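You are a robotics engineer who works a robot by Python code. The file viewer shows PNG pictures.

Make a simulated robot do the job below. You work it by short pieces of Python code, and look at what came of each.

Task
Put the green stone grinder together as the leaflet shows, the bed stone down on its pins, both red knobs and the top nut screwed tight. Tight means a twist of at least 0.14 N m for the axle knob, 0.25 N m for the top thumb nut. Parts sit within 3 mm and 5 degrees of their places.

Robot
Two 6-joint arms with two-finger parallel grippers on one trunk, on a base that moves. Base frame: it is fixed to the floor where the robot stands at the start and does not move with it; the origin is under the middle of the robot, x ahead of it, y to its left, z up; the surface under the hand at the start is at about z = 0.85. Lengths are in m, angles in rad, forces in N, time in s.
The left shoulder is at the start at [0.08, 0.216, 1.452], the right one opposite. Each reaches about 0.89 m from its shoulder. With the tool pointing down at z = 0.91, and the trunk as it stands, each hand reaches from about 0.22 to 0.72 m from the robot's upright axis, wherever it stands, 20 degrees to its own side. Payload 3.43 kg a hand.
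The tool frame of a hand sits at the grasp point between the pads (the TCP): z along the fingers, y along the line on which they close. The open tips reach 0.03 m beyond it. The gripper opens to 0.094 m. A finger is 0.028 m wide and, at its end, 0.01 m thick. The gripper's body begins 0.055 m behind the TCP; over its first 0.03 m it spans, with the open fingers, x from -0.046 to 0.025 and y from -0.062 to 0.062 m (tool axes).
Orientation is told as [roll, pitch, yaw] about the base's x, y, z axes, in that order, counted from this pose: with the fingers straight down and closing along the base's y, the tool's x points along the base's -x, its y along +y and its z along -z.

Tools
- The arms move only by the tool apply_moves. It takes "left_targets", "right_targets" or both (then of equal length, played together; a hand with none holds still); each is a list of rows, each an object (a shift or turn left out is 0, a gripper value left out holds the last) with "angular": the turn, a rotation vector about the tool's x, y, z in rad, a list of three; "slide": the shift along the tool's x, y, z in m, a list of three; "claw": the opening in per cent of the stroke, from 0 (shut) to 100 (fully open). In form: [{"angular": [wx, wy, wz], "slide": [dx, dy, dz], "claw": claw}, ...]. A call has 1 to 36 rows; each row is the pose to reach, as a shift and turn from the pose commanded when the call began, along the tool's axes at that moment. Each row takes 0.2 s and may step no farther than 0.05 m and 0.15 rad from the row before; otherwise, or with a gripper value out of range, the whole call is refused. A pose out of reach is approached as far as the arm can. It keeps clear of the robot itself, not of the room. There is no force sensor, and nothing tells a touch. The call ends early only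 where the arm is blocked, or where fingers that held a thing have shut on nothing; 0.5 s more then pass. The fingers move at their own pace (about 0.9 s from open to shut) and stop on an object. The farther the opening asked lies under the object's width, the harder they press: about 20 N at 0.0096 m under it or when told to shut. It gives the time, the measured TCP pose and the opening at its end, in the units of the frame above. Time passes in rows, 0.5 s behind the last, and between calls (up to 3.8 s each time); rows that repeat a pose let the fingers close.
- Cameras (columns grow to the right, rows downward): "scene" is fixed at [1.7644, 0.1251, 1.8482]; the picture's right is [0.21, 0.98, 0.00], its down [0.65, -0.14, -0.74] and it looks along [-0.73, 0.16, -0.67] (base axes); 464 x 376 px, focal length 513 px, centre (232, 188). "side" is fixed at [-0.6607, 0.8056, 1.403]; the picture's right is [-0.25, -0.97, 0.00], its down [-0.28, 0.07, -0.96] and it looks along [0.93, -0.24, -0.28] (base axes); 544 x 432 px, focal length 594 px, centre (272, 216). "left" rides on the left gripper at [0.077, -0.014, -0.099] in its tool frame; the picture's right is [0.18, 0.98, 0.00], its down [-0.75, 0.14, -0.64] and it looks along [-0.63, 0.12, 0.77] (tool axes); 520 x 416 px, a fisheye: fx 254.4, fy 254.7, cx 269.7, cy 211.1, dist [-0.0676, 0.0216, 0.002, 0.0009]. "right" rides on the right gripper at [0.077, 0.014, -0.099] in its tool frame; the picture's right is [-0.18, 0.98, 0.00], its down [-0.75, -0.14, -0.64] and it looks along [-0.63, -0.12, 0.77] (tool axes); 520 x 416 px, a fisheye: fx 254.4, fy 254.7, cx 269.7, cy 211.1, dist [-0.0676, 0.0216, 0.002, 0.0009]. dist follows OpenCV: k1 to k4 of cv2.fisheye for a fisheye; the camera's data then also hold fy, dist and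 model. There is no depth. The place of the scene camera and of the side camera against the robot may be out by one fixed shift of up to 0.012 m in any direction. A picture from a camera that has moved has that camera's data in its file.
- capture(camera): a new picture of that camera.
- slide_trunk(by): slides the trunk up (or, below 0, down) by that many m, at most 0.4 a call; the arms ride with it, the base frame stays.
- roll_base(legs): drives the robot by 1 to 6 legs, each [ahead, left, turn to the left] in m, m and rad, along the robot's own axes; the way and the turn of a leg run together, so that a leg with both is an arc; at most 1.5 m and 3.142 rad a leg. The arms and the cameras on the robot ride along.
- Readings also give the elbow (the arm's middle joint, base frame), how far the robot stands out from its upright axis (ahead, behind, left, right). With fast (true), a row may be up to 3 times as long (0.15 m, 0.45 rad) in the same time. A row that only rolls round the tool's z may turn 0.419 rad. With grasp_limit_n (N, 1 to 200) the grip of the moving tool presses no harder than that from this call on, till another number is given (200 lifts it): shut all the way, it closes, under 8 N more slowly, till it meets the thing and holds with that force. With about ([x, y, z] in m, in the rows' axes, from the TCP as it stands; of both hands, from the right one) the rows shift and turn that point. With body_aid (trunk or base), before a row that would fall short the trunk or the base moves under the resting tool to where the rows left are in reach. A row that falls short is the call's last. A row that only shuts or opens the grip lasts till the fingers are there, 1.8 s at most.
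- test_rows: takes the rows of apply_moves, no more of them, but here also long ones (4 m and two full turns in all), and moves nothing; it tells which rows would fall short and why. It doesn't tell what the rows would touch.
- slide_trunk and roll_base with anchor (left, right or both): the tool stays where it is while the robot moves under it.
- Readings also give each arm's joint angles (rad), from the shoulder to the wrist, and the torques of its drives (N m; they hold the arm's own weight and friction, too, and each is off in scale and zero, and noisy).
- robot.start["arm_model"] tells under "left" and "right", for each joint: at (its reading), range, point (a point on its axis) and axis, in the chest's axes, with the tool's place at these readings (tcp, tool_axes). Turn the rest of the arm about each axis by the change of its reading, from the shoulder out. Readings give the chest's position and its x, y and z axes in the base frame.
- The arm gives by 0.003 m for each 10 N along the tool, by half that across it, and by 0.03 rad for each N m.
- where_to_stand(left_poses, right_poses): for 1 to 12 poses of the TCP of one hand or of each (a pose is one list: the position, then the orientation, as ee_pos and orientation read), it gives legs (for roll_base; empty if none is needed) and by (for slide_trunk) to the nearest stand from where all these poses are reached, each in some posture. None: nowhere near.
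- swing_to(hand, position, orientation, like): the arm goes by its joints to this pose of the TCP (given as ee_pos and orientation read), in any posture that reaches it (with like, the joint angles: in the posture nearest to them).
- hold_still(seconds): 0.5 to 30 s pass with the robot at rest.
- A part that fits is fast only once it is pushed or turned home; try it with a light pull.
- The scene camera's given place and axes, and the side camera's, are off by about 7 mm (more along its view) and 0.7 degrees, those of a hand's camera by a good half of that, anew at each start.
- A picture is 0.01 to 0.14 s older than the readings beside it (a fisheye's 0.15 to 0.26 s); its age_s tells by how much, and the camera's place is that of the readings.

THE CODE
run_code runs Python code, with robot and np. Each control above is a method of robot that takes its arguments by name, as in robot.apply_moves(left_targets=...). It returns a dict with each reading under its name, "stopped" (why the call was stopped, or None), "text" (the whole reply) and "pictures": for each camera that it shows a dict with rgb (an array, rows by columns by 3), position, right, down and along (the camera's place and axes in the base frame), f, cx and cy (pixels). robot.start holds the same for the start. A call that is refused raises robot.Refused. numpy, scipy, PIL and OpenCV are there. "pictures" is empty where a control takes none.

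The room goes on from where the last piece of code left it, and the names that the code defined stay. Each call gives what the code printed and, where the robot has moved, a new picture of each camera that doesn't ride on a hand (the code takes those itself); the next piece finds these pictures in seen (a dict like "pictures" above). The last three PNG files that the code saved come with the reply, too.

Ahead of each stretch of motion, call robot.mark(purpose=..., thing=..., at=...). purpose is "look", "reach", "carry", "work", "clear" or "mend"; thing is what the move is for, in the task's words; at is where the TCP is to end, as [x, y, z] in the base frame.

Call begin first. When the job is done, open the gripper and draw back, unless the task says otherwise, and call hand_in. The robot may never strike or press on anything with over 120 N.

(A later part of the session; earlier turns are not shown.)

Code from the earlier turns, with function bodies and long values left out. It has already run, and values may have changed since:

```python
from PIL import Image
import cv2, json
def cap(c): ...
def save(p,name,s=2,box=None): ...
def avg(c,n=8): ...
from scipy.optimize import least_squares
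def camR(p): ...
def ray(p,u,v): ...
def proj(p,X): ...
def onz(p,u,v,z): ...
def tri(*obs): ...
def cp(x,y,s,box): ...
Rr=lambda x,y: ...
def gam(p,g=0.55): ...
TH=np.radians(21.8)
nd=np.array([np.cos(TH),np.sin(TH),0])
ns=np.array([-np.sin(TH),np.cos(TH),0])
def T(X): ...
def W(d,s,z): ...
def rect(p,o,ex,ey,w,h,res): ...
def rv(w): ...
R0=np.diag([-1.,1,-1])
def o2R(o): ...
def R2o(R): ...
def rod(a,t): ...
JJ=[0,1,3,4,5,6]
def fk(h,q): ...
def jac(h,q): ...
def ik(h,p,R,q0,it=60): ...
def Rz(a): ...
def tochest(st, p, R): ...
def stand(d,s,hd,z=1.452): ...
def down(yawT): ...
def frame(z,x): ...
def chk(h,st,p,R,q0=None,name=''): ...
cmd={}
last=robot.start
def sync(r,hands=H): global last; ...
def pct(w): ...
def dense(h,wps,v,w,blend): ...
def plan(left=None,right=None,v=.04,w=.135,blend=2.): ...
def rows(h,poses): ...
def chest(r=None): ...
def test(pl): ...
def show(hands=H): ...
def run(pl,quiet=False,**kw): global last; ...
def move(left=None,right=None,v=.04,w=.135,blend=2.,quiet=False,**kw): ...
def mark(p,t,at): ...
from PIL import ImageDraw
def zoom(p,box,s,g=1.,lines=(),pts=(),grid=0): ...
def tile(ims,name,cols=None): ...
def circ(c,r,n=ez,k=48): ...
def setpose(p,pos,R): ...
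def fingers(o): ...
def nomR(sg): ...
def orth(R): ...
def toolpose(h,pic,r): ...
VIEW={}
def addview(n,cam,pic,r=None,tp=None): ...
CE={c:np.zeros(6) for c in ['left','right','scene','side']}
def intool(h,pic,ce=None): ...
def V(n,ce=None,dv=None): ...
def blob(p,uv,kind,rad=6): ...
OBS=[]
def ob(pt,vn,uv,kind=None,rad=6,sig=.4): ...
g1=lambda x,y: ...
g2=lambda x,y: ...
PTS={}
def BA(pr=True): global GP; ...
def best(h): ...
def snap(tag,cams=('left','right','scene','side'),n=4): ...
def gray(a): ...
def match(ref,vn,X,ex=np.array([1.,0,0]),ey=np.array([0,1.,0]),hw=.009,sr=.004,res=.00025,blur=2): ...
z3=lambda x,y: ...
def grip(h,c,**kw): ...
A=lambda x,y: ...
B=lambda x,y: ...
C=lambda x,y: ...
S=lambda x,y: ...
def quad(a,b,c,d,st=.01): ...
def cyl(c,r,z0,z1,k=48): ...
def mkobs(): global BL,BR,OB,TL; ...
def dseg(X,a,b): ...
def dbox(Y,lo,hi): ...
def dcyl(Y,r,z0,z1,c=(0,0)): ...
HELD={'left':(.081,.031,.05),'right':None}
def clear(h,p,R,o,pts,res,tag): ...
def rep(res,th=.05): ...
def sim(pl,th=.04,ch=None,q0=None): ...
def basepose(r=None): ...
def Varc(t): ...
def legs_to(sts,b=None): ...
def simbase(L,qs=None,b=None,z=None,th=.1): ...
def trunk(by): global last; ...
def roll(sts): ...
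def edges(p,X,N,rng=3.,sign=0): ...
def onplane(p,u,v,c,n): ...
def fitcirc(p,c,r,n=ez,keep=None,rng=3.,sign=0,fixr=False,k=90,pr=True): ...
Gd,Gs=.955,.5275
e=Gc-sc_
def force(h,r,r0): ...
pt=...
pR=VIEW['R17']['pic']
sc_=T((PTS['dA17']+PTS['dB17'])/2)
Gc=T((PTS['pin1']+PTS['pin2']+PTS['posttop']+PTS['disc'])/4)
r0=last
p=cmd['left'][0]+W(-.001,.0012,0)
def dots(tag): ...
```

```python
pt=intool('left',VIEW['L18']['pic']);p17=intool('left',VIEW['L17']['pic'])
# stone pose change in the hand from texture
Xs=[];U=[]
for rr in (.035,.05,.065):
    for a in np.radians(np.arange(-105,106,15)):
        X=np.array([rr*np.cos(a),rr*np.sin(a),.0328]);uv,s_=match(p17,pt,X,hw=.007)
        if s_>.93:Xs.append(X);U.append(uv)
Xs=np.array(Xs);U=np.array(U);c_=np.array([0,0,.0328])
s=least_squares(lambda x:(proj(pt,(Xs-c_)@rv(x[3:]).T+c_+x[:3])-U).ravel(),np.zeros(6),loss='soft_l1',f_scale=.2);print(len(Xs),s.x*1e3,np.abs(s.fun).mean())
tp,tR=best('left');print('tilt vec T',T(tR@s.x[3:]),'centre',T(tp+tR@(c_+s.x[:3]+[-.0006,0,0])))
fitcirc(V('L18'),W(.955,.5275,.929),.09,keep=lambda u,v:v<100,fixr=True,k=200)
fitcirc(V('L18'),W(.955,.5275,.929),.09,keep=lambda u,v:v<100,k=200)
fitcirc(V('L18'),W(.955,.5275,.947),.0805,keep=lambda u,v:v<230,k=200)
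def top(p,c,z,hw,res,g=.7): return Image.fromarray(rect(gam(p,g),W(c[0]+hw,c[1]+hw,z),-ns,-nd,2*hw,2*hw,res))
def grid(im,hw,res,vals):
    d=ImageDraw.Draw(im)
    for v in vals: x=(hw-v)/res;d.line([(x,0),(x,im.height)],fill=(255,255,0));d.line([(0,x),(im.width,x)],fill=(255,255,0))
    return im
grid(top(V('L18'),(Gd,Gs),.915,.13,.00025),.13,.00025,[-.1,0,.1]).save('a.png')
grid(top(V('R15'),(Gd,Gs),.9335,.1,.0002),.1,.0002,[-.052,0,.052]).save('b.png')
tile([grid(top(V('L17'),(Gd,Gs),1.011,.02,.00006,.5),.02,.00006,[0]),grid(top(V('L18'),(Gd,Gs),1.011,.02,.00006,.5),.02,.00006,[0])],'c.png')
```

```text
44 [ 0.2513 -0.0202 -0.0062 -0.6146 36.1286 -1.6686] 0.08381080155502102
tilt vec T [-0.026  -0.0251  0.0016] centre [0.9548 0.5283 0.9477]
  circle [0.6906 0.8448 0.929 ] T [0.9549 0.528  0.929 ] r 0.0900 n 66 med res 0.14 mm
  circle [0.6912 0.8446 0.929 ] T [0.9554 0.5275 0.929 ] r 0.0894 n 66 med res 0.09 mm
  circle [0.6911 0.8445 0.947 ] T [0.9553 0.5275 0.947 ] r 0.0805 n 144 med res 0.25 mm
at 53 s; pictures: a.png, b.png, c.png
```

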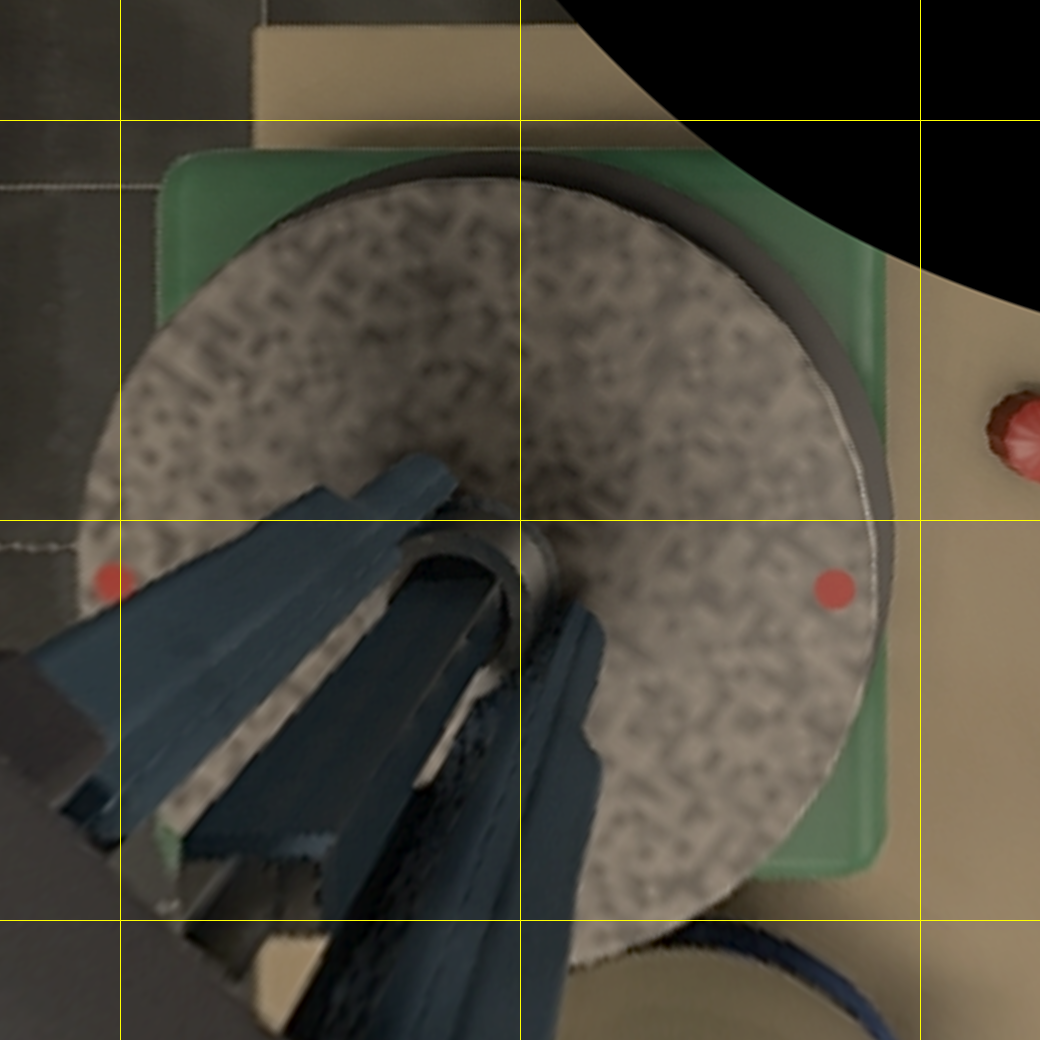

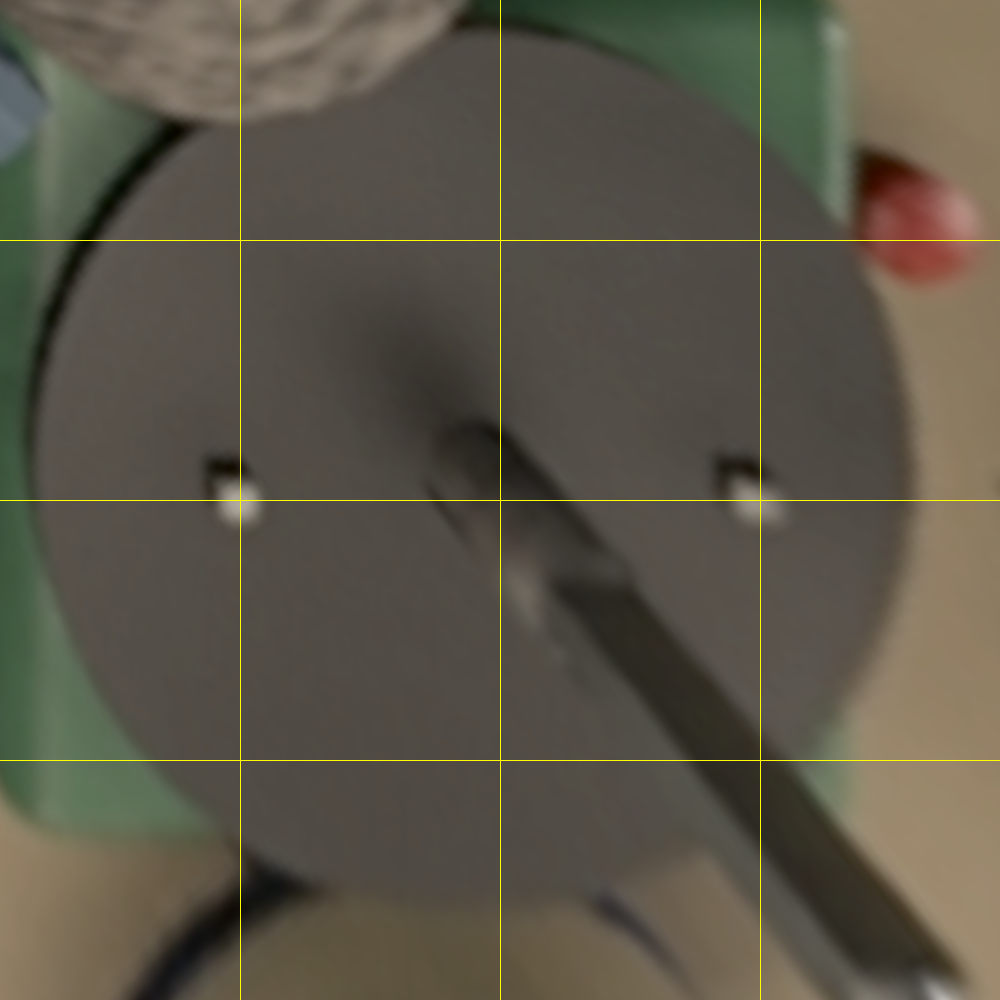

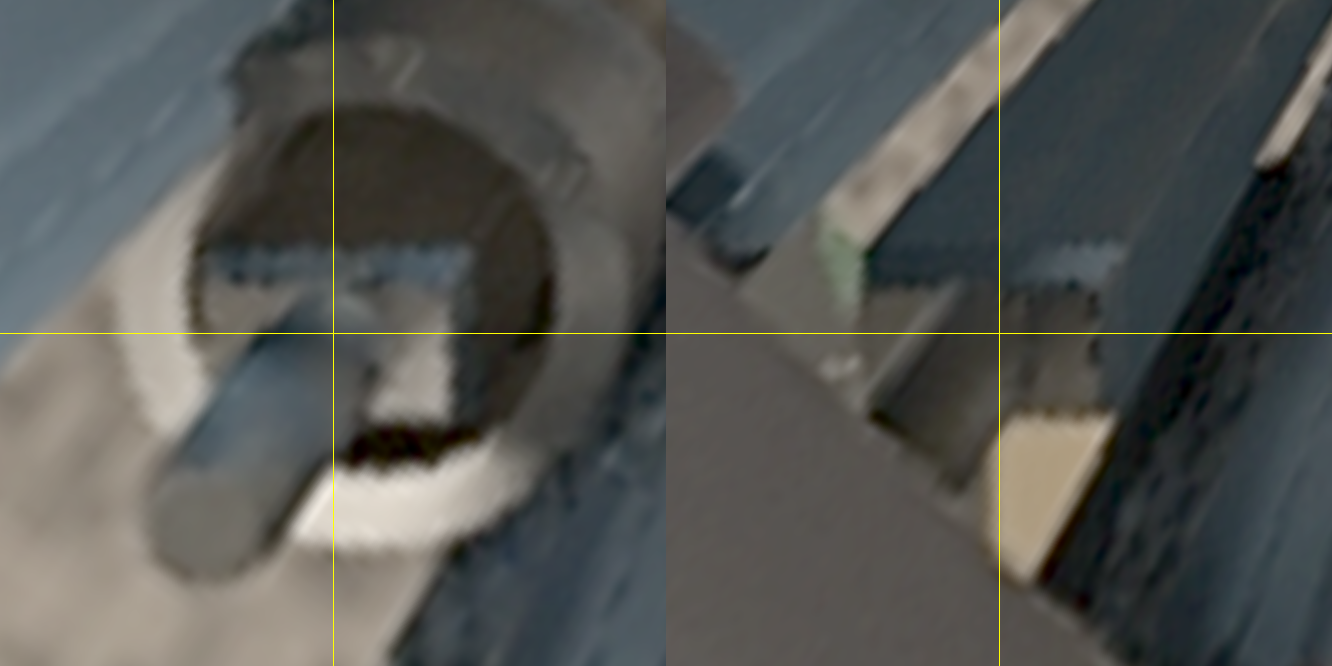

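```python
r0=last;p=cmd['left'][0]
move(left=[(p+W(0,-.0005,-.0005),),(p+W(0,-.0005,-.003),)],v=.001,blend=1);print('F',force('left',last,r0));snap('19');dots('19')
def stonefit(tag):
    pt=intool('left',VIEW['L'+tag]['pic']);Xs=[];U=[]
    for rr in (.035,.05,.065):
        for a in np.radians(np.arange(-105,106,15)):
            X=np.array([rr*np.cos(a),rr*np.sin(a),.0328]);uv,s_=match(p17,pt,X,hw=.007)
            if s_>.93:Xs.append(X);U.append(uv)
    Xs=np.array(Xs);U=np.array(U)
    s=least_squares(lambda x:(proj(pt,(Xs-c_)@rv(x[3:]).T+c_+x[:3])-U).ravel(),np.zeros(6),loss='soft_l1',f_scale=.2);print(len(Xs),s.x*1e3,np.abs(s.fun).mean())
    tp,tR=best('left');print('tilt vec T',T(tR@s.x[3:]),'centre',T(tp+tR@(c_+s.x[:3]+[-.0006,0,0])))
stonefit('19')
```

```text
left T [0.9554 0.5273 0.9775] meas-cmd mm [ 0.8 -2.   0. ] rot mrad [ 2.1 -0.7  3.2] open 0.0301 q [-0.531  0.642  0.869  0.002 -1.51   0.059] tau [ 0.53 23.87  8.55 -0.08  0.37 -0.02]
F [ 0.1904 -0.0229  0.9027]
[0.9557 0.4563 0.9478] [0.0005, 0.0005]
[0.9548 0.6    0.9437] [0.0008, 0.0008]
45 [ 0.2394 -0.0216 -0.0123 -0.803  33.4617 -1.6781] 0.0810427198521983
tilt vec T [-0.0242 -0.0231  0.0016] centre [0.9553 0.5278 0.944 ]
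at 54 s; pictures: scene, side
```

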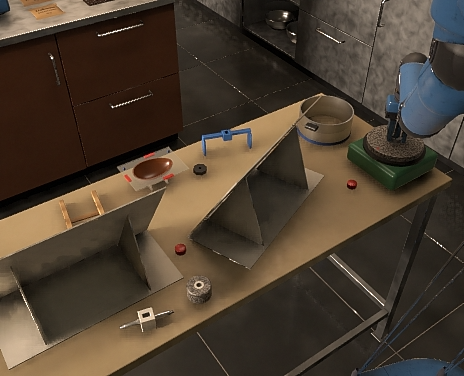

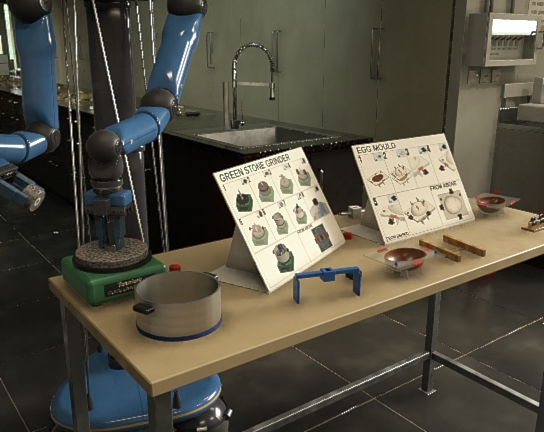

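```python
p=cmd['left'][0]
move(left=[(p+W(0,0,-.0035),)],v=.002,blend=1);print('F',force('left',last,r0));snap('20');dots('20');stonefit('20')
```

```text
left T [0.9548 0.5281 0.977 ] meas-cmd mm [ 0.2 -1.2  3. ] rot mrad [1.4 0.  3.2] open 0.0301 q [-0.531  0.648  0.855  0.    -1.503  0.059] tau [ 0.32 19.85  6.67  0.06  0.31 -0.03]
F [-0.374  -0.1062  7.2485]
[0.9542 0.4554 0.9434] [0.0001, 0.0001]
[0.9543 0.6004 0.9437] [0.0, 0.0]
44 [ 0.1037 -0.004   0.1393 -0.8551  8.4058 -2.1948] 0.05287625561778646
tilt vec T [-0.0065 -0.0053  0.0022] centre [0.9545 0.5278 0.9439]
at 55 s; pictures: scene, side
```

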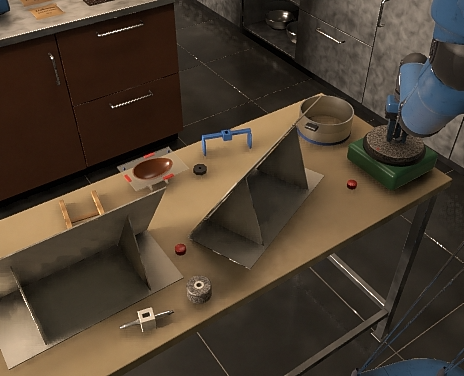

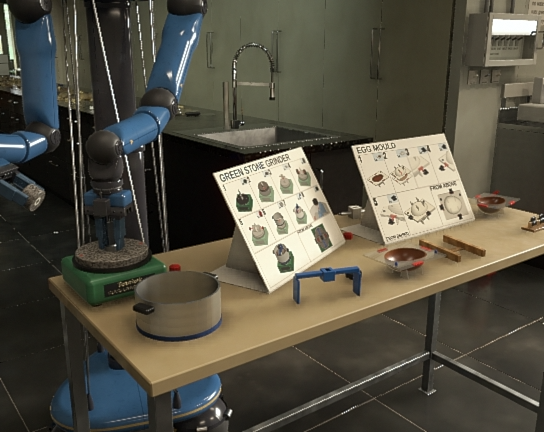

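```python
HELD['left']=None
OB['post']=cyl(W(Gd,Gs,0),.008,.95,1.027,12)
OB['base']=np.vstack([quad(W(Gd-.091,Gs-.091,.92),W(Gd+.091,Gs-.091,.92),W(Gd+.091,Gs+.091,.92),W(Gd-.091,Gs+.091,.92)),circ(W(Gd,Gs,.929),.09)])
OB['bed']=np.vstack([circ(W(Gd,Gs,.944),r_,k=120) for r_ in np.arange(.02,.0811,.005)])
e1=onz(*B(447,1040),.868);e2=onz(*B(720,958),.868);hy=np.degrees(np.arctan2(*T(e2-e1)[[1,0]]));print(T(e1),T(e2),hy,np.linalg.norm(e2-e1))
hub=onz(*B(578,973),.886);print(T(hub))
r2=onz(*B(845,823),.885);OB['roller2']=cyl(r2,.029,.85,.885);print(T(r2))
p,R=cmd['left']
pl0={'left':[(p+[0,0,.002],R,pct(.052))]}
mark('clear','bed stone',p+[0,0,.03]+.05*R[:,0])
run(pl0)
p,R=cmd['left']
pl=plan(left=[(p+[0,0,.012],None,None,.012),(p+[0,0,.03]+.06*R[:,0],None,None,.03),(W(1.13,.25,1.0),down(110)),(W(1.16,-.08,1.0),down(85)),(hub+[0,0,.075]+.01*nd,down(hy))],v=.045);sim(pl)
print(robot.test_rows(left_targets=rows('left',pl['left']))['text'])
```

```text
[ 1.0283 -0.3928  0.868 ] [ 1.0583 -0.2732  0.868 ] 75.91624930182411 0.123249057634107
[ 1.0417 -0.3335  0.886 ]
[ 1.0373 -0.1939  0.885 ]
left T [0.954  0.5285 0.9757] meas-cmd mm [-0.6 -0.8 -0.3] rot mrad [ 0.  -1.4  3.2] open 0.0519 q [-0.531  0.646  0.857  0.    -1.501  0.061] tau [ 0.23 18.86  6.1   0.04  0.   -0.04]
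sim left 25 rows, end q [ 1.33  0.49  1.09  0.   -1.57 -2.83] worst margin 0.12 row 7 err 0.0000 dq 0.29
clearances: [(('left', 'finger', 'bed'), (0.005, 0)), (('left', 'body', 'post'), (0.007, 0)), (('left', 'finger', 'post'), (0.017, 0)), (('left', 'finger', 'base'), (0.029, 0))]
left hand would fall short: row 14, 15, 16, 17, 18, 19, 20, 21, 22, 23, 24, 25 (row 14: the arm would meet the robot's body; short by 0.021 m and 0.035 rad; another posture of the arm reaches the last pose; with body_aid the robot looks for a place from which the rows are in reach)
at 55 s; pictures: scene, side
```

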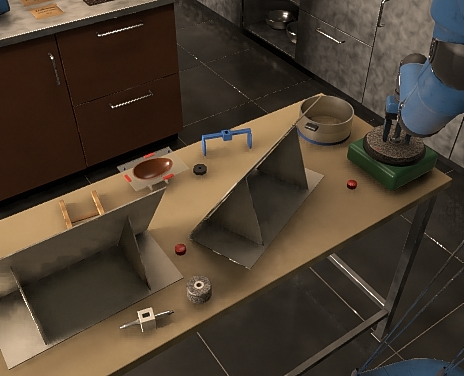

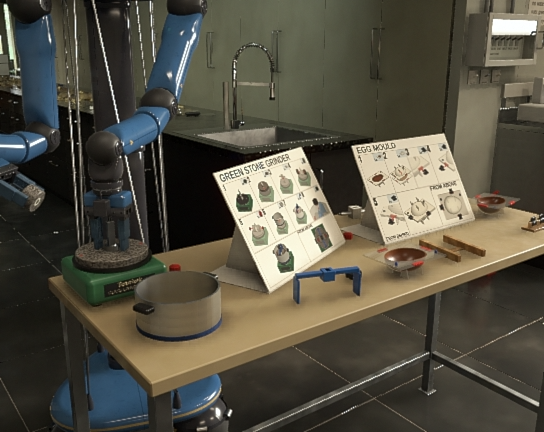

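```python
def go(pl,th=.04,minc=None,**kw):
    sim(pl,th);n=len(list(pl.values())[0]);st=int(np.ceil(n/36))
    tx=robot.test_rows(**{h+'_targets':rows(h,ps[::-1][::st][::-1]) for h,ps in pl.items()})['text'];print(tx);return 'short' not in tx
pl=plan(left=[(p+[0,0,.012],None,None,.012),(p+[0,0,.03]+.06*R[:,0],None,None,.03),(W(1.05,.22,1.0),down(165)),(W(1.125,-.09,1.0),down(215)),(hub+[0,0,.075]+.005*nd,down(hy+180))],v=.045);go(pl,.07)
```

```text
sim left 24 rows, end q [ 1.32  0.5   1.07  0.   -1.57  0.32] worst margin 0.12 row 7 err 0.0000 dq 0.20
clearances: [(('left', 'finger', 'bed'), (0.005, 0)), (('left', 'body', 'post'), (0.007, 0)), (('left', 'finger', 'post'), (0.017, 0)), (('left', 'finger', 'base'), (0.029, 0)), (('left', 'body', 'leaf'), (0.038, 16)), (('left', 'body', 'egg'), (0.047, 23)), (('left', 'finger', 'roller2'), (0.06, 20)), (('left', 'body', 'egg gusset'), (0.063, 23)), (('left', 'wrist', 'egg'), (0.066, 23)), (('left', 'wrist', 'post'), (0.066, 0))]
left hand would fall short: row 15, 16, 17, 18, 19, 20, 21, 22, 23, 24 (row 15: the arm would meet the robot's body; short by 0.04 m and 0.105 rad; another posture of the arm reaches the last pose; with body_aid the robot looks for a place from which the rows are in reach)
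at 55 s; pictures: scene, side
```

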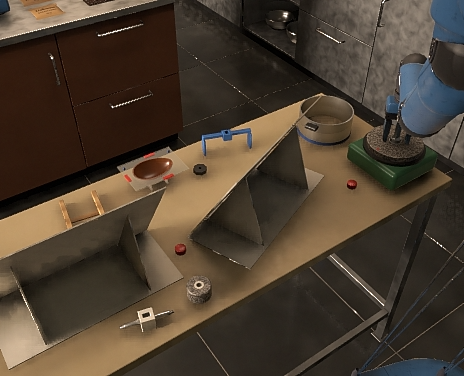

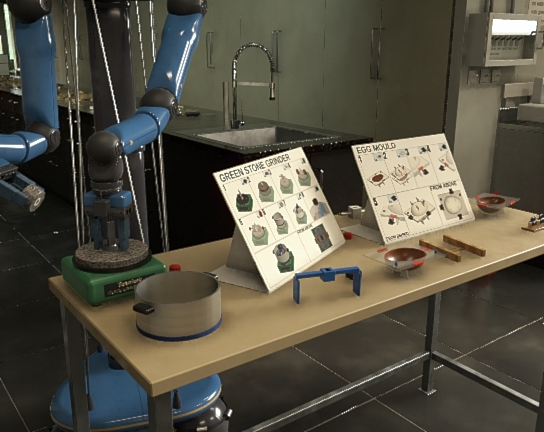

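```python
cpos,cR_=chest();q=np.array(last['left_joint angles'])
for i,(pp,RR,c) in enumerate(pl['left']):
    q,e,m=ik('left',cR_.T@(pp-cpos),cR_.T@RR,q)
    if 11<i<19:print(i+1,T(pp),np.round(q[JJ],2),fk('left',q)[2][2])
def tilt(yaw,t): return Rz(TH+np.radians(yaw))@rod([0,1,0],-np.radians(t))@R0   # tool tipped forward by t
for nm,mid in [('low',[(W(1.07,.22,.96),down(165)),(W(1.115,-.09,.95),down(215))]),('wide',[(W(1.03,.22,1.0),down(165)),(W(1.05,-.09,1.0),down(215))]),('wide2',[(W(1.03,.22,1.0),down(165)),(W(1.09,-.07,1.0),down(200))]),('high',[(W(1.05,.22,1.02),down(165)),(W(1.11,-.09,1.025),down(215))])]:
    print(nm);pl=plan(left=[(p+[0,0,.012],None,None,.012),(p+[0,0,.03]+.06*R[:,0],None,None,.03),*mid,(hub+[0,0,.075]+.005*nd,down(hy+180))],v=.045);go(pl,.05)
```

```text
13 [1.0801 0.0956 1.    ] [ 0.36 -0.29  2.15  0.   -1.87  0.04] [ 0.0176  0.1922 -0.358 ]
14 [1.0907 0.0518 1.    ] [ 0.54 -0.3   2.16  0.   -1.86 -0.01] [ 0.0187  0.1788 -0.3571]
15 [1.1013 0.0081 1.    ] [ 0.72 -0.29  2.15  0.   -1.87 -0.07] [ 0.0293  0.1708 -0.3578]
16 [ 1.1118 -0.0356  1.    ] [ 0.9  -0.25  2.13  0.   -1.87 -0.12] [ 0.0451  0.1721 -0.3599]
17 [ 1.1189 -0.0792  0.999 ] [ 1.04 -0.2   2.07  0.   -1.88 -0.14] [ 0.0625  0.1859 -0.3625]
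18 [ 1.1143 -0.122   0.9948] [ 1.13 -0.11  1.98  0.   -1.87 -0.11] [ 0.0791  0.2141 -0.3641]
19 [ 1.1011 -0.1644  0.9881] [ 1.19  0.    1.84  0.   -1.84 -0.04] [ 0.0938  0.2503 -0.3622]
low
sim left 24 rows, end q [ 1.32  0.5   1.07  0.   -1.57  0.32] worst margin 0.19 row 6 err 0.0000 dq 0.19
clearances: [(('left', 'finger', 'bed'), (0.005, 0)), (('left', 'body', 'post'), (0.007, 0)), (('left', 'finger', 'post'), (0.017, 0)), (('left', 'finger', 'base'), (0.029, 0)), (('left', 'finger', 'roller2'), (0.04, 19)), (('left', 'body', 'leaf'), (0.044, 17)), (('left', 'body', 'egg'), (0.047, 23))]
left hand would fall short: row 15, 16, 17, 18, 19, 20, 21, 22, 23, 24 (row 15: the arm would meet the robot's body; short by 0.049 m and 0.14 rad; another posture of the arm reaches the last pose; with body_aid the robot looks for a place from which the rows are in reach)
wide
sim left 24 rows, end q [ 1.32  0.5   1.07  0.   -1.57  0.32] worst margin 0.12 row 8 err 0.0000 dq 0.18
clearances: [(('left', 'body', 'leaf'), (-0.016, 16)), (('left', 'finger', 'bed'), (0.005, 0)), (('left', 'body', 'post'), (0.007, 0)), (('left', 'wrist', 'leaf'), (0.014, 16)), (('left', 'body', 'gusset'), (0.017, 15)), (('left', 'finger', 'post'), (0.017, 0)), (('left', 'finger', 'base'), (0.029, 0)), (('left', 'finger', 'leaf'), (0.035, 17)), (('left', 'body', 'egg'), (0.035, 19)), (('left', 'finger', 'gusset'), (0.042, 15))]
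every row is in reach
wide2
sim left 25 rows, end q [ 1.32  0.5   1.07  0.   -1.57  0.32] worst margin 0.12 row 8 err 0.0000 dq 0.18
clearances: [(('left', 'finger', 'bed'), (0.005, 0)), (('left', 'body', 'post'), (0.007, 0)), (('left', 'body', 'leaf'), (0.015, 17)), (('left', 'finger', 'post'), (0.017, 0)), (('left', 'finger', 'base'), (0.029, 0)), (('left', 'wrist', 'leaf'), (0.043, 16)), (('left', 'body', 'egg'), (0.046, 22))]
every row is in reach
high
sim left 24 rows, end q [ 1.32  0.5   1.07  0.   -1.57  0.32] worst margin 0.05 row 15 err 0.0000 dq 0.21
clearances: [(('left', 'finger', 'bed'), (0.005, 0)), (('left', 'body', 'post'), (0.007, 0)), (('left', 'finger', 'post'), (0.017, 0)), (('left', 'body', 'leaf'), (0.025, 16)), (('left', 'finger', 'base'), (0.029, 0)), (('left', 'body', 'egg'), (0.047, 23))]
every row is in reach
at 55 s; pictures: scene, side
```

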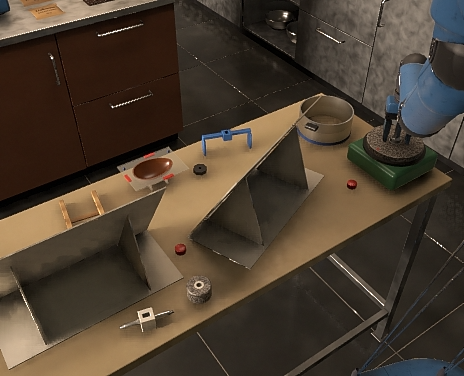

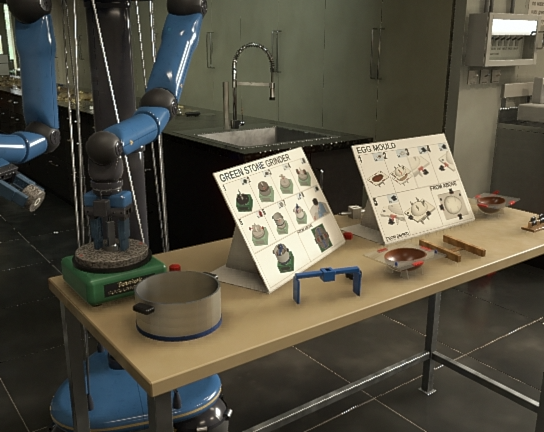

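```python
def evalp(pl,h='left',skip=('bed','post','base','table')):
    cpos,cR_=chest();q=np.array(last[h+'_joint angles']);res={};ey=9;mm=9
    for i,(pp,RR,c) in enumerate(pl[h]):
        q,e,m=ik(h,cR_.T@(pp-cpos),cR_.T@RR,q);F=fk(h,q)[2];mm=min(mm,m)
        if F[2][0]<.07:ey=min(ey,F[2][1])
        clear(h,pp,RR,.055,F@cR_.T+cpos,res,i)
    return min((v[0],k) for k,v in res.items() if k[2] not in skip),round(ey,3),round(mm,2)
full=OB;OB={k:full[k] for k in ('leaf','gusset','roller2')};out=[]
for z in (.96,1.0):
  for d1 in (1.06,1.08):
    for d2,s2 in ((1.11,-.07),(1.125,-.08),(1.14,-.11)):
      for y2 in (185,200):
        mid=[(W(1.04,.22,.99),down(160)),(W(d1,.02,z),down(175)),(W(d2,s2,z),down(y2))]
        pl=plan(left=[(p+[0,0,.012],None,None,.012),(p+[0,0,.03]+.06*R[:,0],None,None,.03),*mid,(hub+[0,0,.075]+.005*nd,down(hy+180))],v=.03)
        print(z,d1,d2,s2,y2,evalp(pl))
OB=full
```

```text
0.96 1.06 1.11 -0.07 185 ((0.025, ('left', 'body', 'leaf')), np.float64(0.183), np.float64(0.14))
0.96 1.06 1.11 -0.07 200 ((0.025, ('left', 'body', 'leaf')), np.float64(0.183), np.float64(0.14))
0.96 1.06 1.125 -0.08 185 ((0.026, ('left', 'body', 'leaf')), np.float64(0.178), np.float64(0.14))
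0.96 1.06 1.125 -0.08 200 ((0.026, ('left', 'body', 'leaf')), np.float64(0.177), np.float64(0.14))
0.96 1.06 1.14 -0.11 185 ((0.025, ('left', 'body', 'leaf')), np.float64(0.179), np.float64(0.14))
0.96 1.06 1.14 -0.11 200 ((0.026, ('left', 'body', 'leaf')), np.float64(0.179), np.float64(0.14))
0.96 1.08 1.11 -0.07 185 ((0.038, ('left', 'body', 'leaf')), np.float64(0.177), np.float64(0.14))
0.96 1.08 1.11 -0.07 200 ((0.032, ('left', 'body', 'leaf')), np.float64(0.177), np.float64(0.14))
0.96 1.08 1.125 -0.08 185 ((0.039, ('left', 'body', 'leaf')), np.float64(0.173), np.float64(0.14))
0.96 1.08 1.125 -0.08 200 ((0.04, ('left', 'body', 'leaf')), np.float64(0.174), np.float64(0.14))
0.96 1.08 1.14 -0.11 185 ((0.04, ('left', 'body', 'leaf')), np.float64(0.173), np.float64(0.14))
0.96 1.08 1.14 -0.11 200 ((0.04, ('left', 'body', 'leaf')), np.float64(0.173), np.float64(0.14))
1.0 1.06 1.11 -0.07 185 ((0.013, ('left', 'body', 'leaf')), np.float64(0.187), np.float64(0.13))
1.0 1.06 1.11 -0.07 200 ((0.013, ('left', 'body', 'leaf')), np.float64(0.187), np.float64(0.13))
1.0 1.06 1.125 -0.08 185 ((0.013, ('left', 'body', 'leaf')), np.float64(0.182), np.float64(0.13))
1.0 1.06 1.125 -0.08 200 ((0.013, ('left', 'body', 'leaf')), np.float64(0.182), np.float64(0.13))
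1.0 1.06 1.14 -0.11 185 ((0.013, ('left', 'body', 'leaf')), np.float64(0.184), np.float64(0.12))
1.0 1.06 1.14 -0.11 200 ((0.013, ('left', 'body', 'leaf')), np.float64(0.184), np.float64(0.13))
1.0 1.08 1.11 -0.07 185 ((0.028, ('left', 'body', 'leaf')), np.float64(0.181), np.float64(0.13))
1.0 1.08 1.11 -0.07 200 ((0.021, ('left', 'body', 'leaf')), np.float64(0.181), np.float64(0.13))
1.0 1.08 1.125 -0.08 185 ((0.029, ('left', 'body', 'leaf')), np.float64(0.177), np.float64(0.13))
1.0 1.08 1.125 -0.08 200 ((0.03, ('left', 'body', 'leaf')), np.float64(0.177), np.float64(0.13))
1.0 1.08 1.14 -0.11 185 ((0.029, ('left', 'body', 'leaf')), np.float64(0.177), np.float64(0.13))
1.0 1.08 1.14 -0.11 200 ((0.03, ('left', 'body', 'leaf')), np.float64(0.177), np.float64(0.13))
at 55 s; pictures: none, as the robot has not moved
```

```python
PASS=[(W(1.04,.22,.985),down(160)),(W(1.075,.02,.96),down(175)),(W(1.11,-.07,.96),down(185))]
pl=plan(left=[(p+[0,0,.012],None,None,.012),(p+[0,0,.03]+.06*R[:,0],None,None,.03),*PASS,(hub+[0,0,.06],down(hy+180))],v=.045)
if go(pl):
    mark('reach','axle hub',hub);run(pl);snap('21')
    zoom(V('L21'),(0,0,520,416),2,.7,pts=[hub,e1,e2,r2]).save('a.png');zoom(V('L21'),(200,40,340,260),5,.7).save('b.png')
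    tile([zoom(V('R21'),(210,10,380,140),4.5,.7),zoom(V('sd21'),(60,200,170,290),7,.7)],'c.png')
```

```text
sim left 27 rows, end q [ 1.31  0.51  0.99  0.   -1.51  0.33] worst margin 0.16 row 6 err 0.0000 dq 0.18
clearances: [(('left', 'finger', 'bed'), (0.005, 0)), (('left', 'body', 'post'), (0.007, 0)), (('left', 'finger', 'post'), (0.017, 0)), (('left', 'finger', 'base'), (0.029, 0)), (('left', 'body', 'leaf'), (0.036, 14)), (('left', 'finger', 'roller2'), (0.036, 22))]
every row is in reach
left T [ 1.0414 -0.3337  0.9444] meas-cmd mm [-0.3 -0.2 -1.6] rot mrad [0.5 1.9 0.1] open 0.0519 q [ 1.311  0.518  0.977  0.002 -1.496  0.33 ] tau [-0.26 17.57  5.97  0.03 -0.07  0.04]
at 61 s; pictures: scene, side, a.png, b.png, c.png
```

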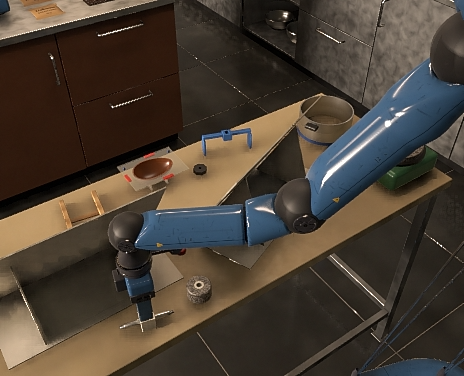

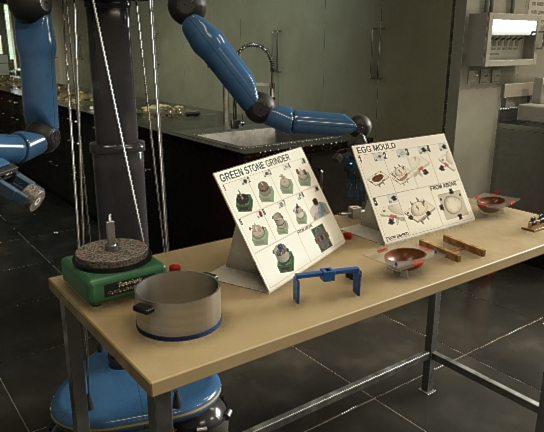

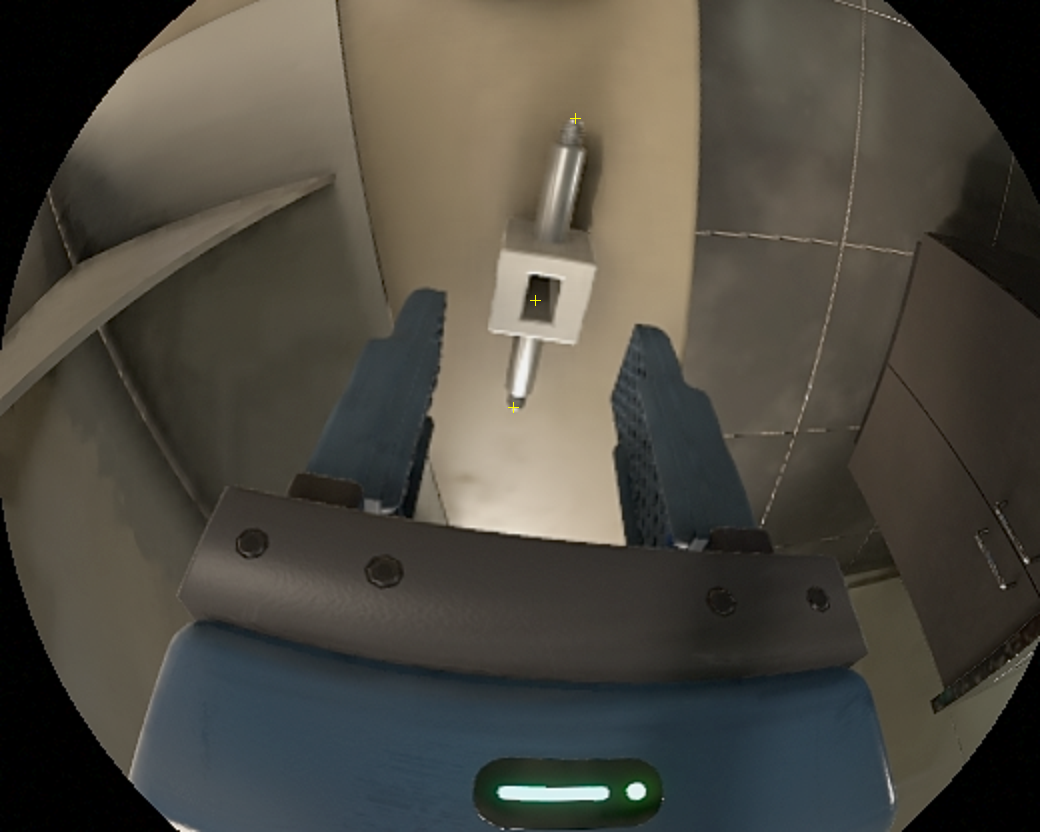

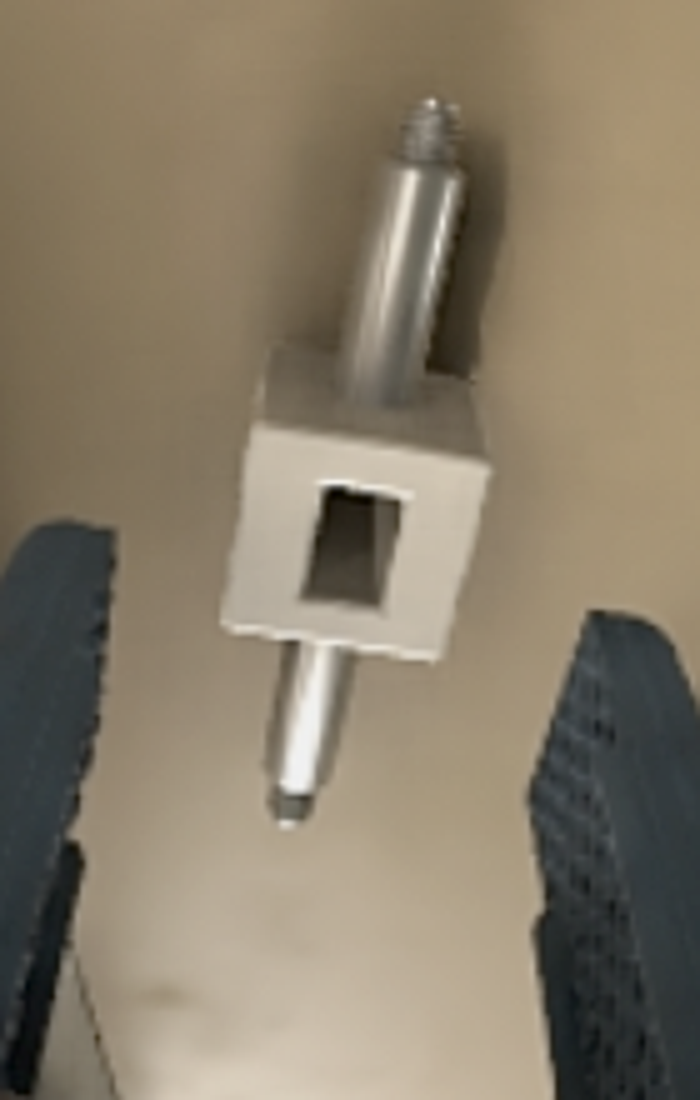

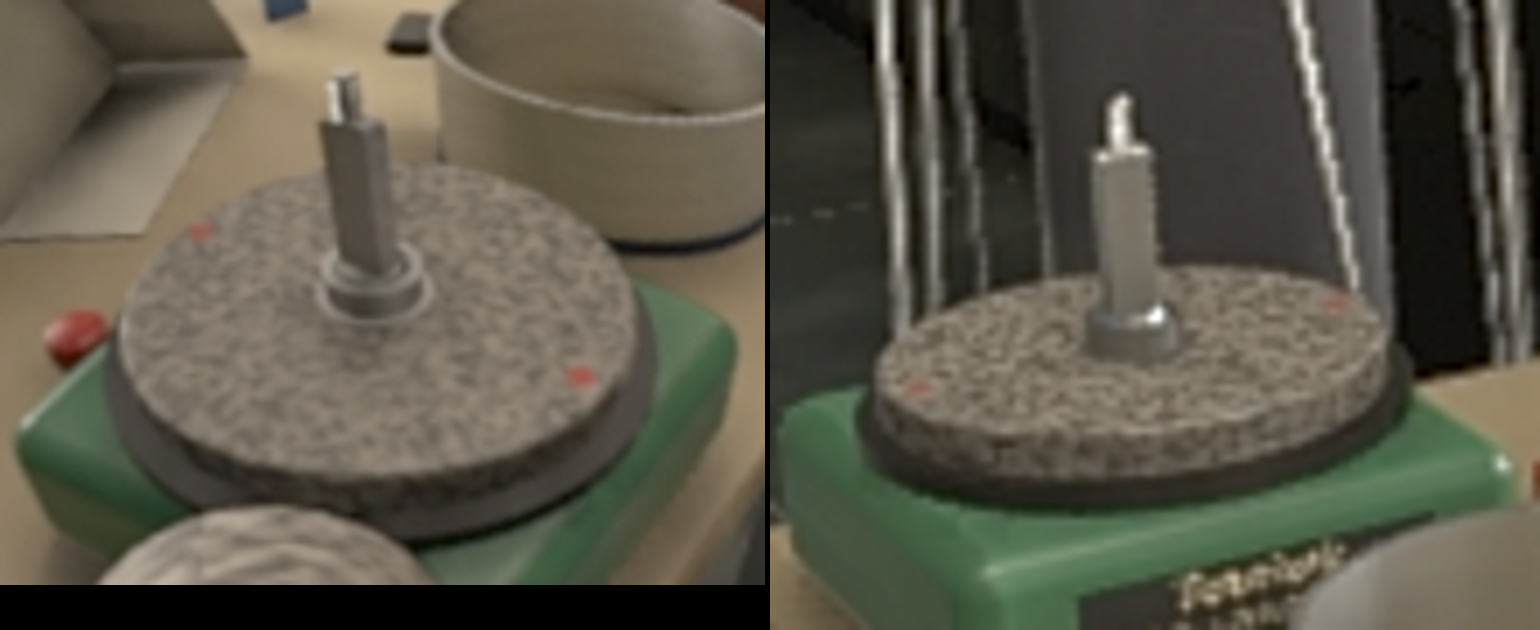

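```python
z5=lambda x,y:(200+x/5,40+y/5)
pv=V('L21');tp,tR=best('left')
bot=np.array([onz(pv,*z5(*q),.85) for q in [(272,345),(470,378)]]);print((bot-tp)@tR)
for z in (.882,.884,.886):
    cs=np.array([onz(pv,*z5(*q),z) for q in [(250,425),(492,464),(440,662),(222,628)]]);print(z,((cs-tp)@tR).round(4).tolist(),T(cs.mean(0)))
for q in [(433,103),(428,172),(385,388),(288,820),(293,785)]: print((onz(pv,*z5(*q),.868)-tp)@tR)
cs=np.array([onz(pv,*z5(*q),.885) for q in [(250,425),(492,464),(440,662),(222,628)]]);ct=(cs-tp)@tR
ax=(onz(pv,*z5(433,103),.868)-onz(pv,*z5(288,820),.868))@tR;dy=np.arctan2(ax[1],ax[0]);print('yaw err',dy)
p,R=cmd['left'];pg=p+(cs.mean(0)-tp)+[0,0,.008];Rg=R@Rz(dy)
pl=plan(left=[(pg+[0,0,.03],Rg),(pg,Rg,pct(.046))],v=.02)
if go(pl):
    run(pl);snap('22',('left',));grip('left',0);snap('23',('left',))
    box=lambda z,a,b:np.array([[a,b,z],[a,-b,z],[-a,-b,z],[-a,b,z],[a,b,z]])
    tile([zoom(intool('left',VIEW[n]['pic']),(200,60,340,270),5,.8,[box(.008,.0175,.0175),box(.043,.0175,.0175)]) for n in ('L22','L23')],'a.png')
```

```text
[[ 0.0178 -0.0137  0.0947]
 [ 0.0182  0.0175  0.0947]]
0.882 [[0.0158, -0.0146, 0.0627], [0.0164, 0.0181, 0.0627], [-0.0157, 0.0182, 0.0627], [-0.016, -0.0138, 0.0628]] [ 1.0432 -0.3348  0.882 ]
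0.884 [[0.0165, -0.0146, 0.0607], [0.0171, 0.0177, 0.0607], [-0.0146, 0.0178, 0.0607], [-0.0148, -0.0138, 0.0608]] [ 1.0433 -0.3339  0.884 ]
0.886 [[0.0173, -0.0146, 0.0587], [0.0179, 0.0173, 0.0587], [-0.0134, 0.0175, 0.0587], [-0.0137, -0.0138, 0.0588]] [ 1.0433 -0.3329  0.886 ]
[0.0625 0.0009 0.0767]
[0.0525 0.0023 0.0767]
[0.0197 0.0031 0.0767]
[-0.0599  0.0025  0.0768]
[-0.0523  0.0021  0.0768]
yaw err -0.012731540039474626
sim left 5 rows, end q [ 1.31  0.57  0.71  0.   -1.29  0.34] worst margin 0.52 row 0 err 0.0000 dq 0.09
clearances: [(('left', 'finger', 'table'), (0.014, 4))]
every row is in reach
left T [ 1.0423 -0.3351  0.8908] meas-cmd mm [-1.3 -2.7 -3.5] rot mrad [ 3.7 -1.9 -3.6] open 0.0461 q [ 1.309  0.597  0.668  0.    -1.269  0.339] tau [ 0.49 17.85  5.51  0.04  0.09 -0.05]
left T [ 1.0426 -0.3344  0.8915] meas-cmd mm [-1.  -1.9 -2.8] rot mrad [ 3.7 -1.9 -3.6] open 0.0318 q [ 1.311  0.599  0.665  0.    -1.269  0.339] tau [-0.04 18.68  5.84  0.02  0.02  0.01]
at 65 s; pictures: scene, side, a.png
```

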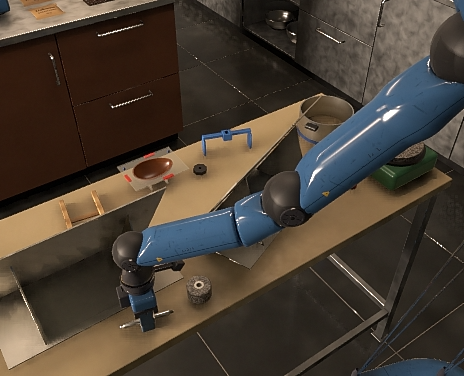

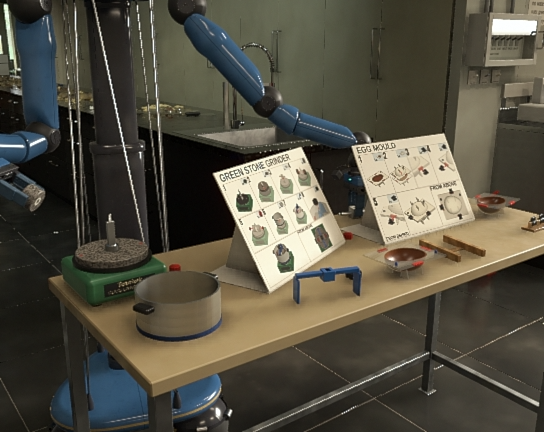

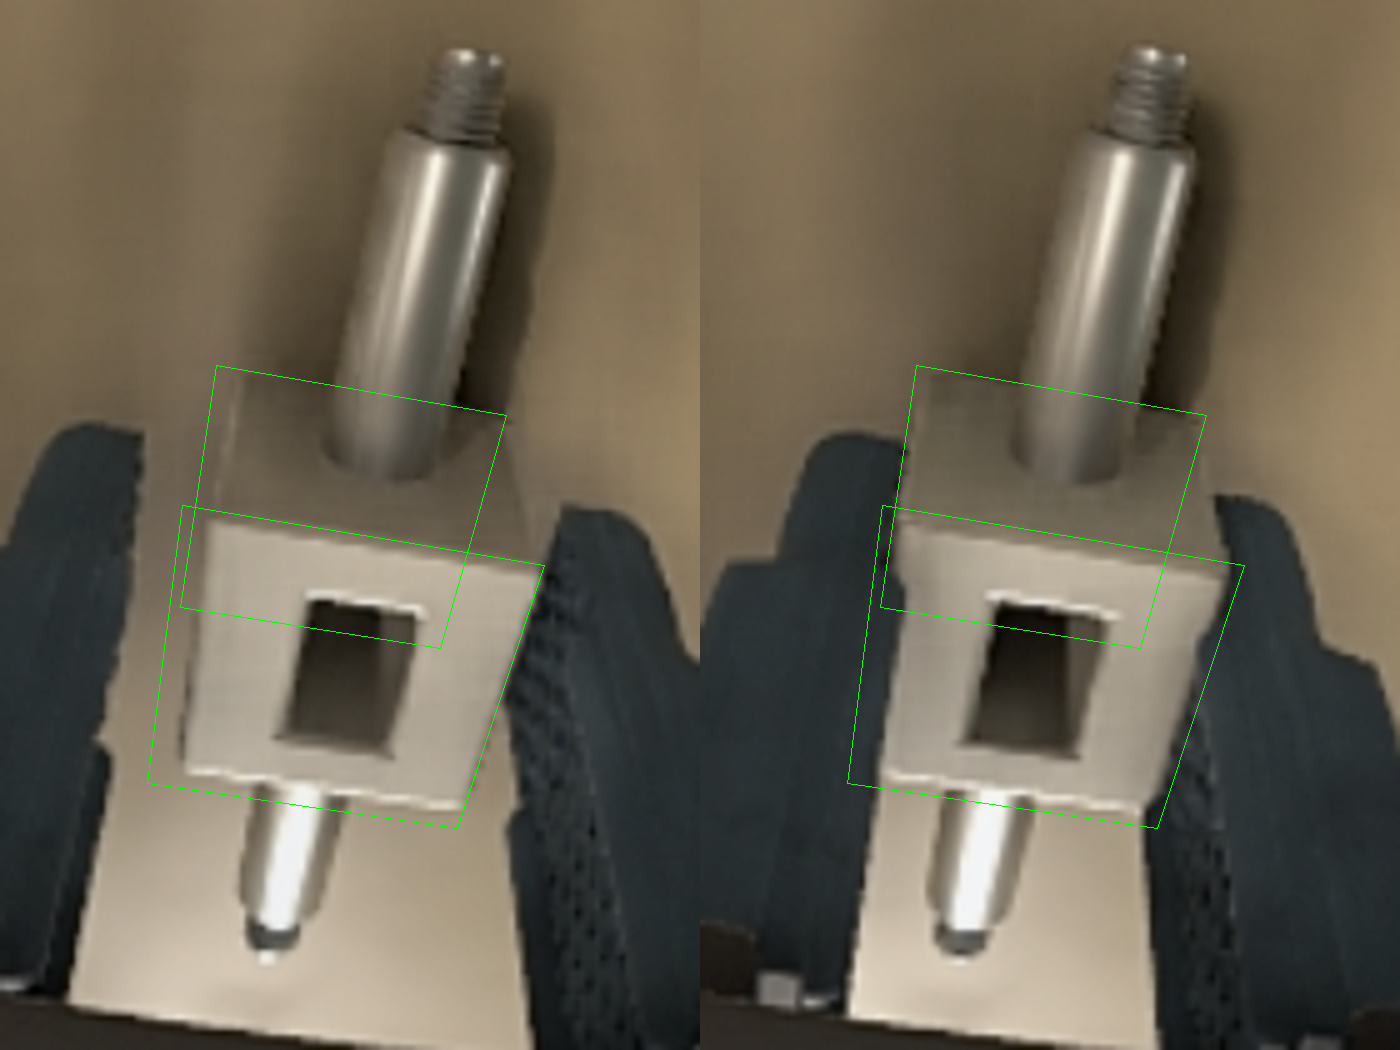

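```python
z6=lambda x,y:(200+x/5,60+y/5)
for a,b in [((250,425),(207,518)),((492,464),(540,568)),((440,662),(462,812)),((222,628),(186,773)),((433,103),(472,50)),((288,825),(266,958))]:
    X,e=tri((V('L21'),*z5(*a)),(V('L22'),*z6(*b)));print(T(X),e)
pt=intool('left',VIEW['L23']['pic'])
uv=np.array([z6(897-700,517),z6(1228-700,568),z6(1143-700,813),z6(881-700,775)])
sq=np.array([[1,-1,0],[1,1,0],[-1,1,0],[-1,-1,0]])*.016
pt22=intool('left',VIEW['L22']['pic']);uv22=np.array([z6(207,518),z6(540,568),z6(462,812),z6(186,773)])
s=least_squares(lambda x:(proj(pt22,sq@Rz(x[3]).T+x[:3])-uv22).ravel(),[0,0,.006,0]);print(s.x,s.fun);zh=s.x[2]
print([onz(pt,*z6(x-700,y),zh) for x,y in [(988,592),(1122,612),(1082,759),(956,743)]])
HELD['left']=(.061,.015,.042)
p,R=cmd['left'];Rh=down(90)
pl=plan(left=[(p+[0,0,.03],None,None,.025),(W(1.07,-.26,.965),down(235)),*PASS[::-1],(W(.98,.38,1.025),down(120)),(W(.955,.47,1.085),down(95)),(W(.955,.529,1.085),Rh,None,.03)],v=.045)
if go(pl):
    mark('carry','axle hub',W(Gd,Gs,.997));run(pl);snap('24')
    zoom(V('L24'),(170,30,370,290),4,.7,[circ(PTS['posttop'],.004)]).save('a.png')
    tile([zoom(V('R24'),(220,0,360,100),6,.7),zoom(V('sd24'),(70,170,150,260),8,.7)],'c.png')
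```

```text
[ 1.0309 -0.3157  0.8816] [0.0001, 0.0001]
[ 1.063  -0.3238  0.88  ] [0.0, 0.0]
[ 1.0552 -0.3539  0.8825] [0.0001, 0.0001]
[ 1.0246 -0.3462  0.8829] [0.0005, 0.0005]
[ 1.0579 -0.2743  0.8636] [0.0003, 0.0003]
[ 1.0287 -0.3951  0.867 ] [0.0001, 0.0001]
[ 0.0003  0.0016  0.0089 -0.0226] [ 0.6039  0.3468 -0.3037  0.0317  0.8002 -0.4977 -1.1463  0.082 ]
[array([ 0.0092, -0.0062,  0.0089]), array([0.0094, 0.0072, 0.0089]), array([-0.0099,  0.0072,  0.0089]), array([-0.0103, -0.0065,  0.0089])]
sim left 30 rows, end q [-0.53  0.64  1.21 -0.   -1.85 -0.72] worst margin 0.07 row 25 err 0.0000 dq 0.19
clearances: [(('left', 'held', 'table'), (0.008, 0)), (('left', 'held', 'post'), (0.012, 26)), (('left', 'finger', 'table'), (0.02, 0)), (('left', 'held', 'roller2'), (0.023, 3)), (('left', 'held', 'gusset'), (0.027, 13)), (('left', 'finger', 'post'), (0.029, 29)), (('left', 'held', 'egg gusset'), (0.034, 0)), (('left', 'body', 'leaf'), (0.036, 13))]
every row is in reach
left T [0.9529 0.526  1.0832] meas-cmd mm [-2.1 -3.  -1.8] rot mrad [-2.  -1.  -4.3] open 0.0318 q [-0.527  0.646  1.201  0.    -1.847 -0.731] tau [ 0.11 19.    6.99  0.02 -0.07 -0.03]
at 71 s; pictures: scene, side, a.png, c.png
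```

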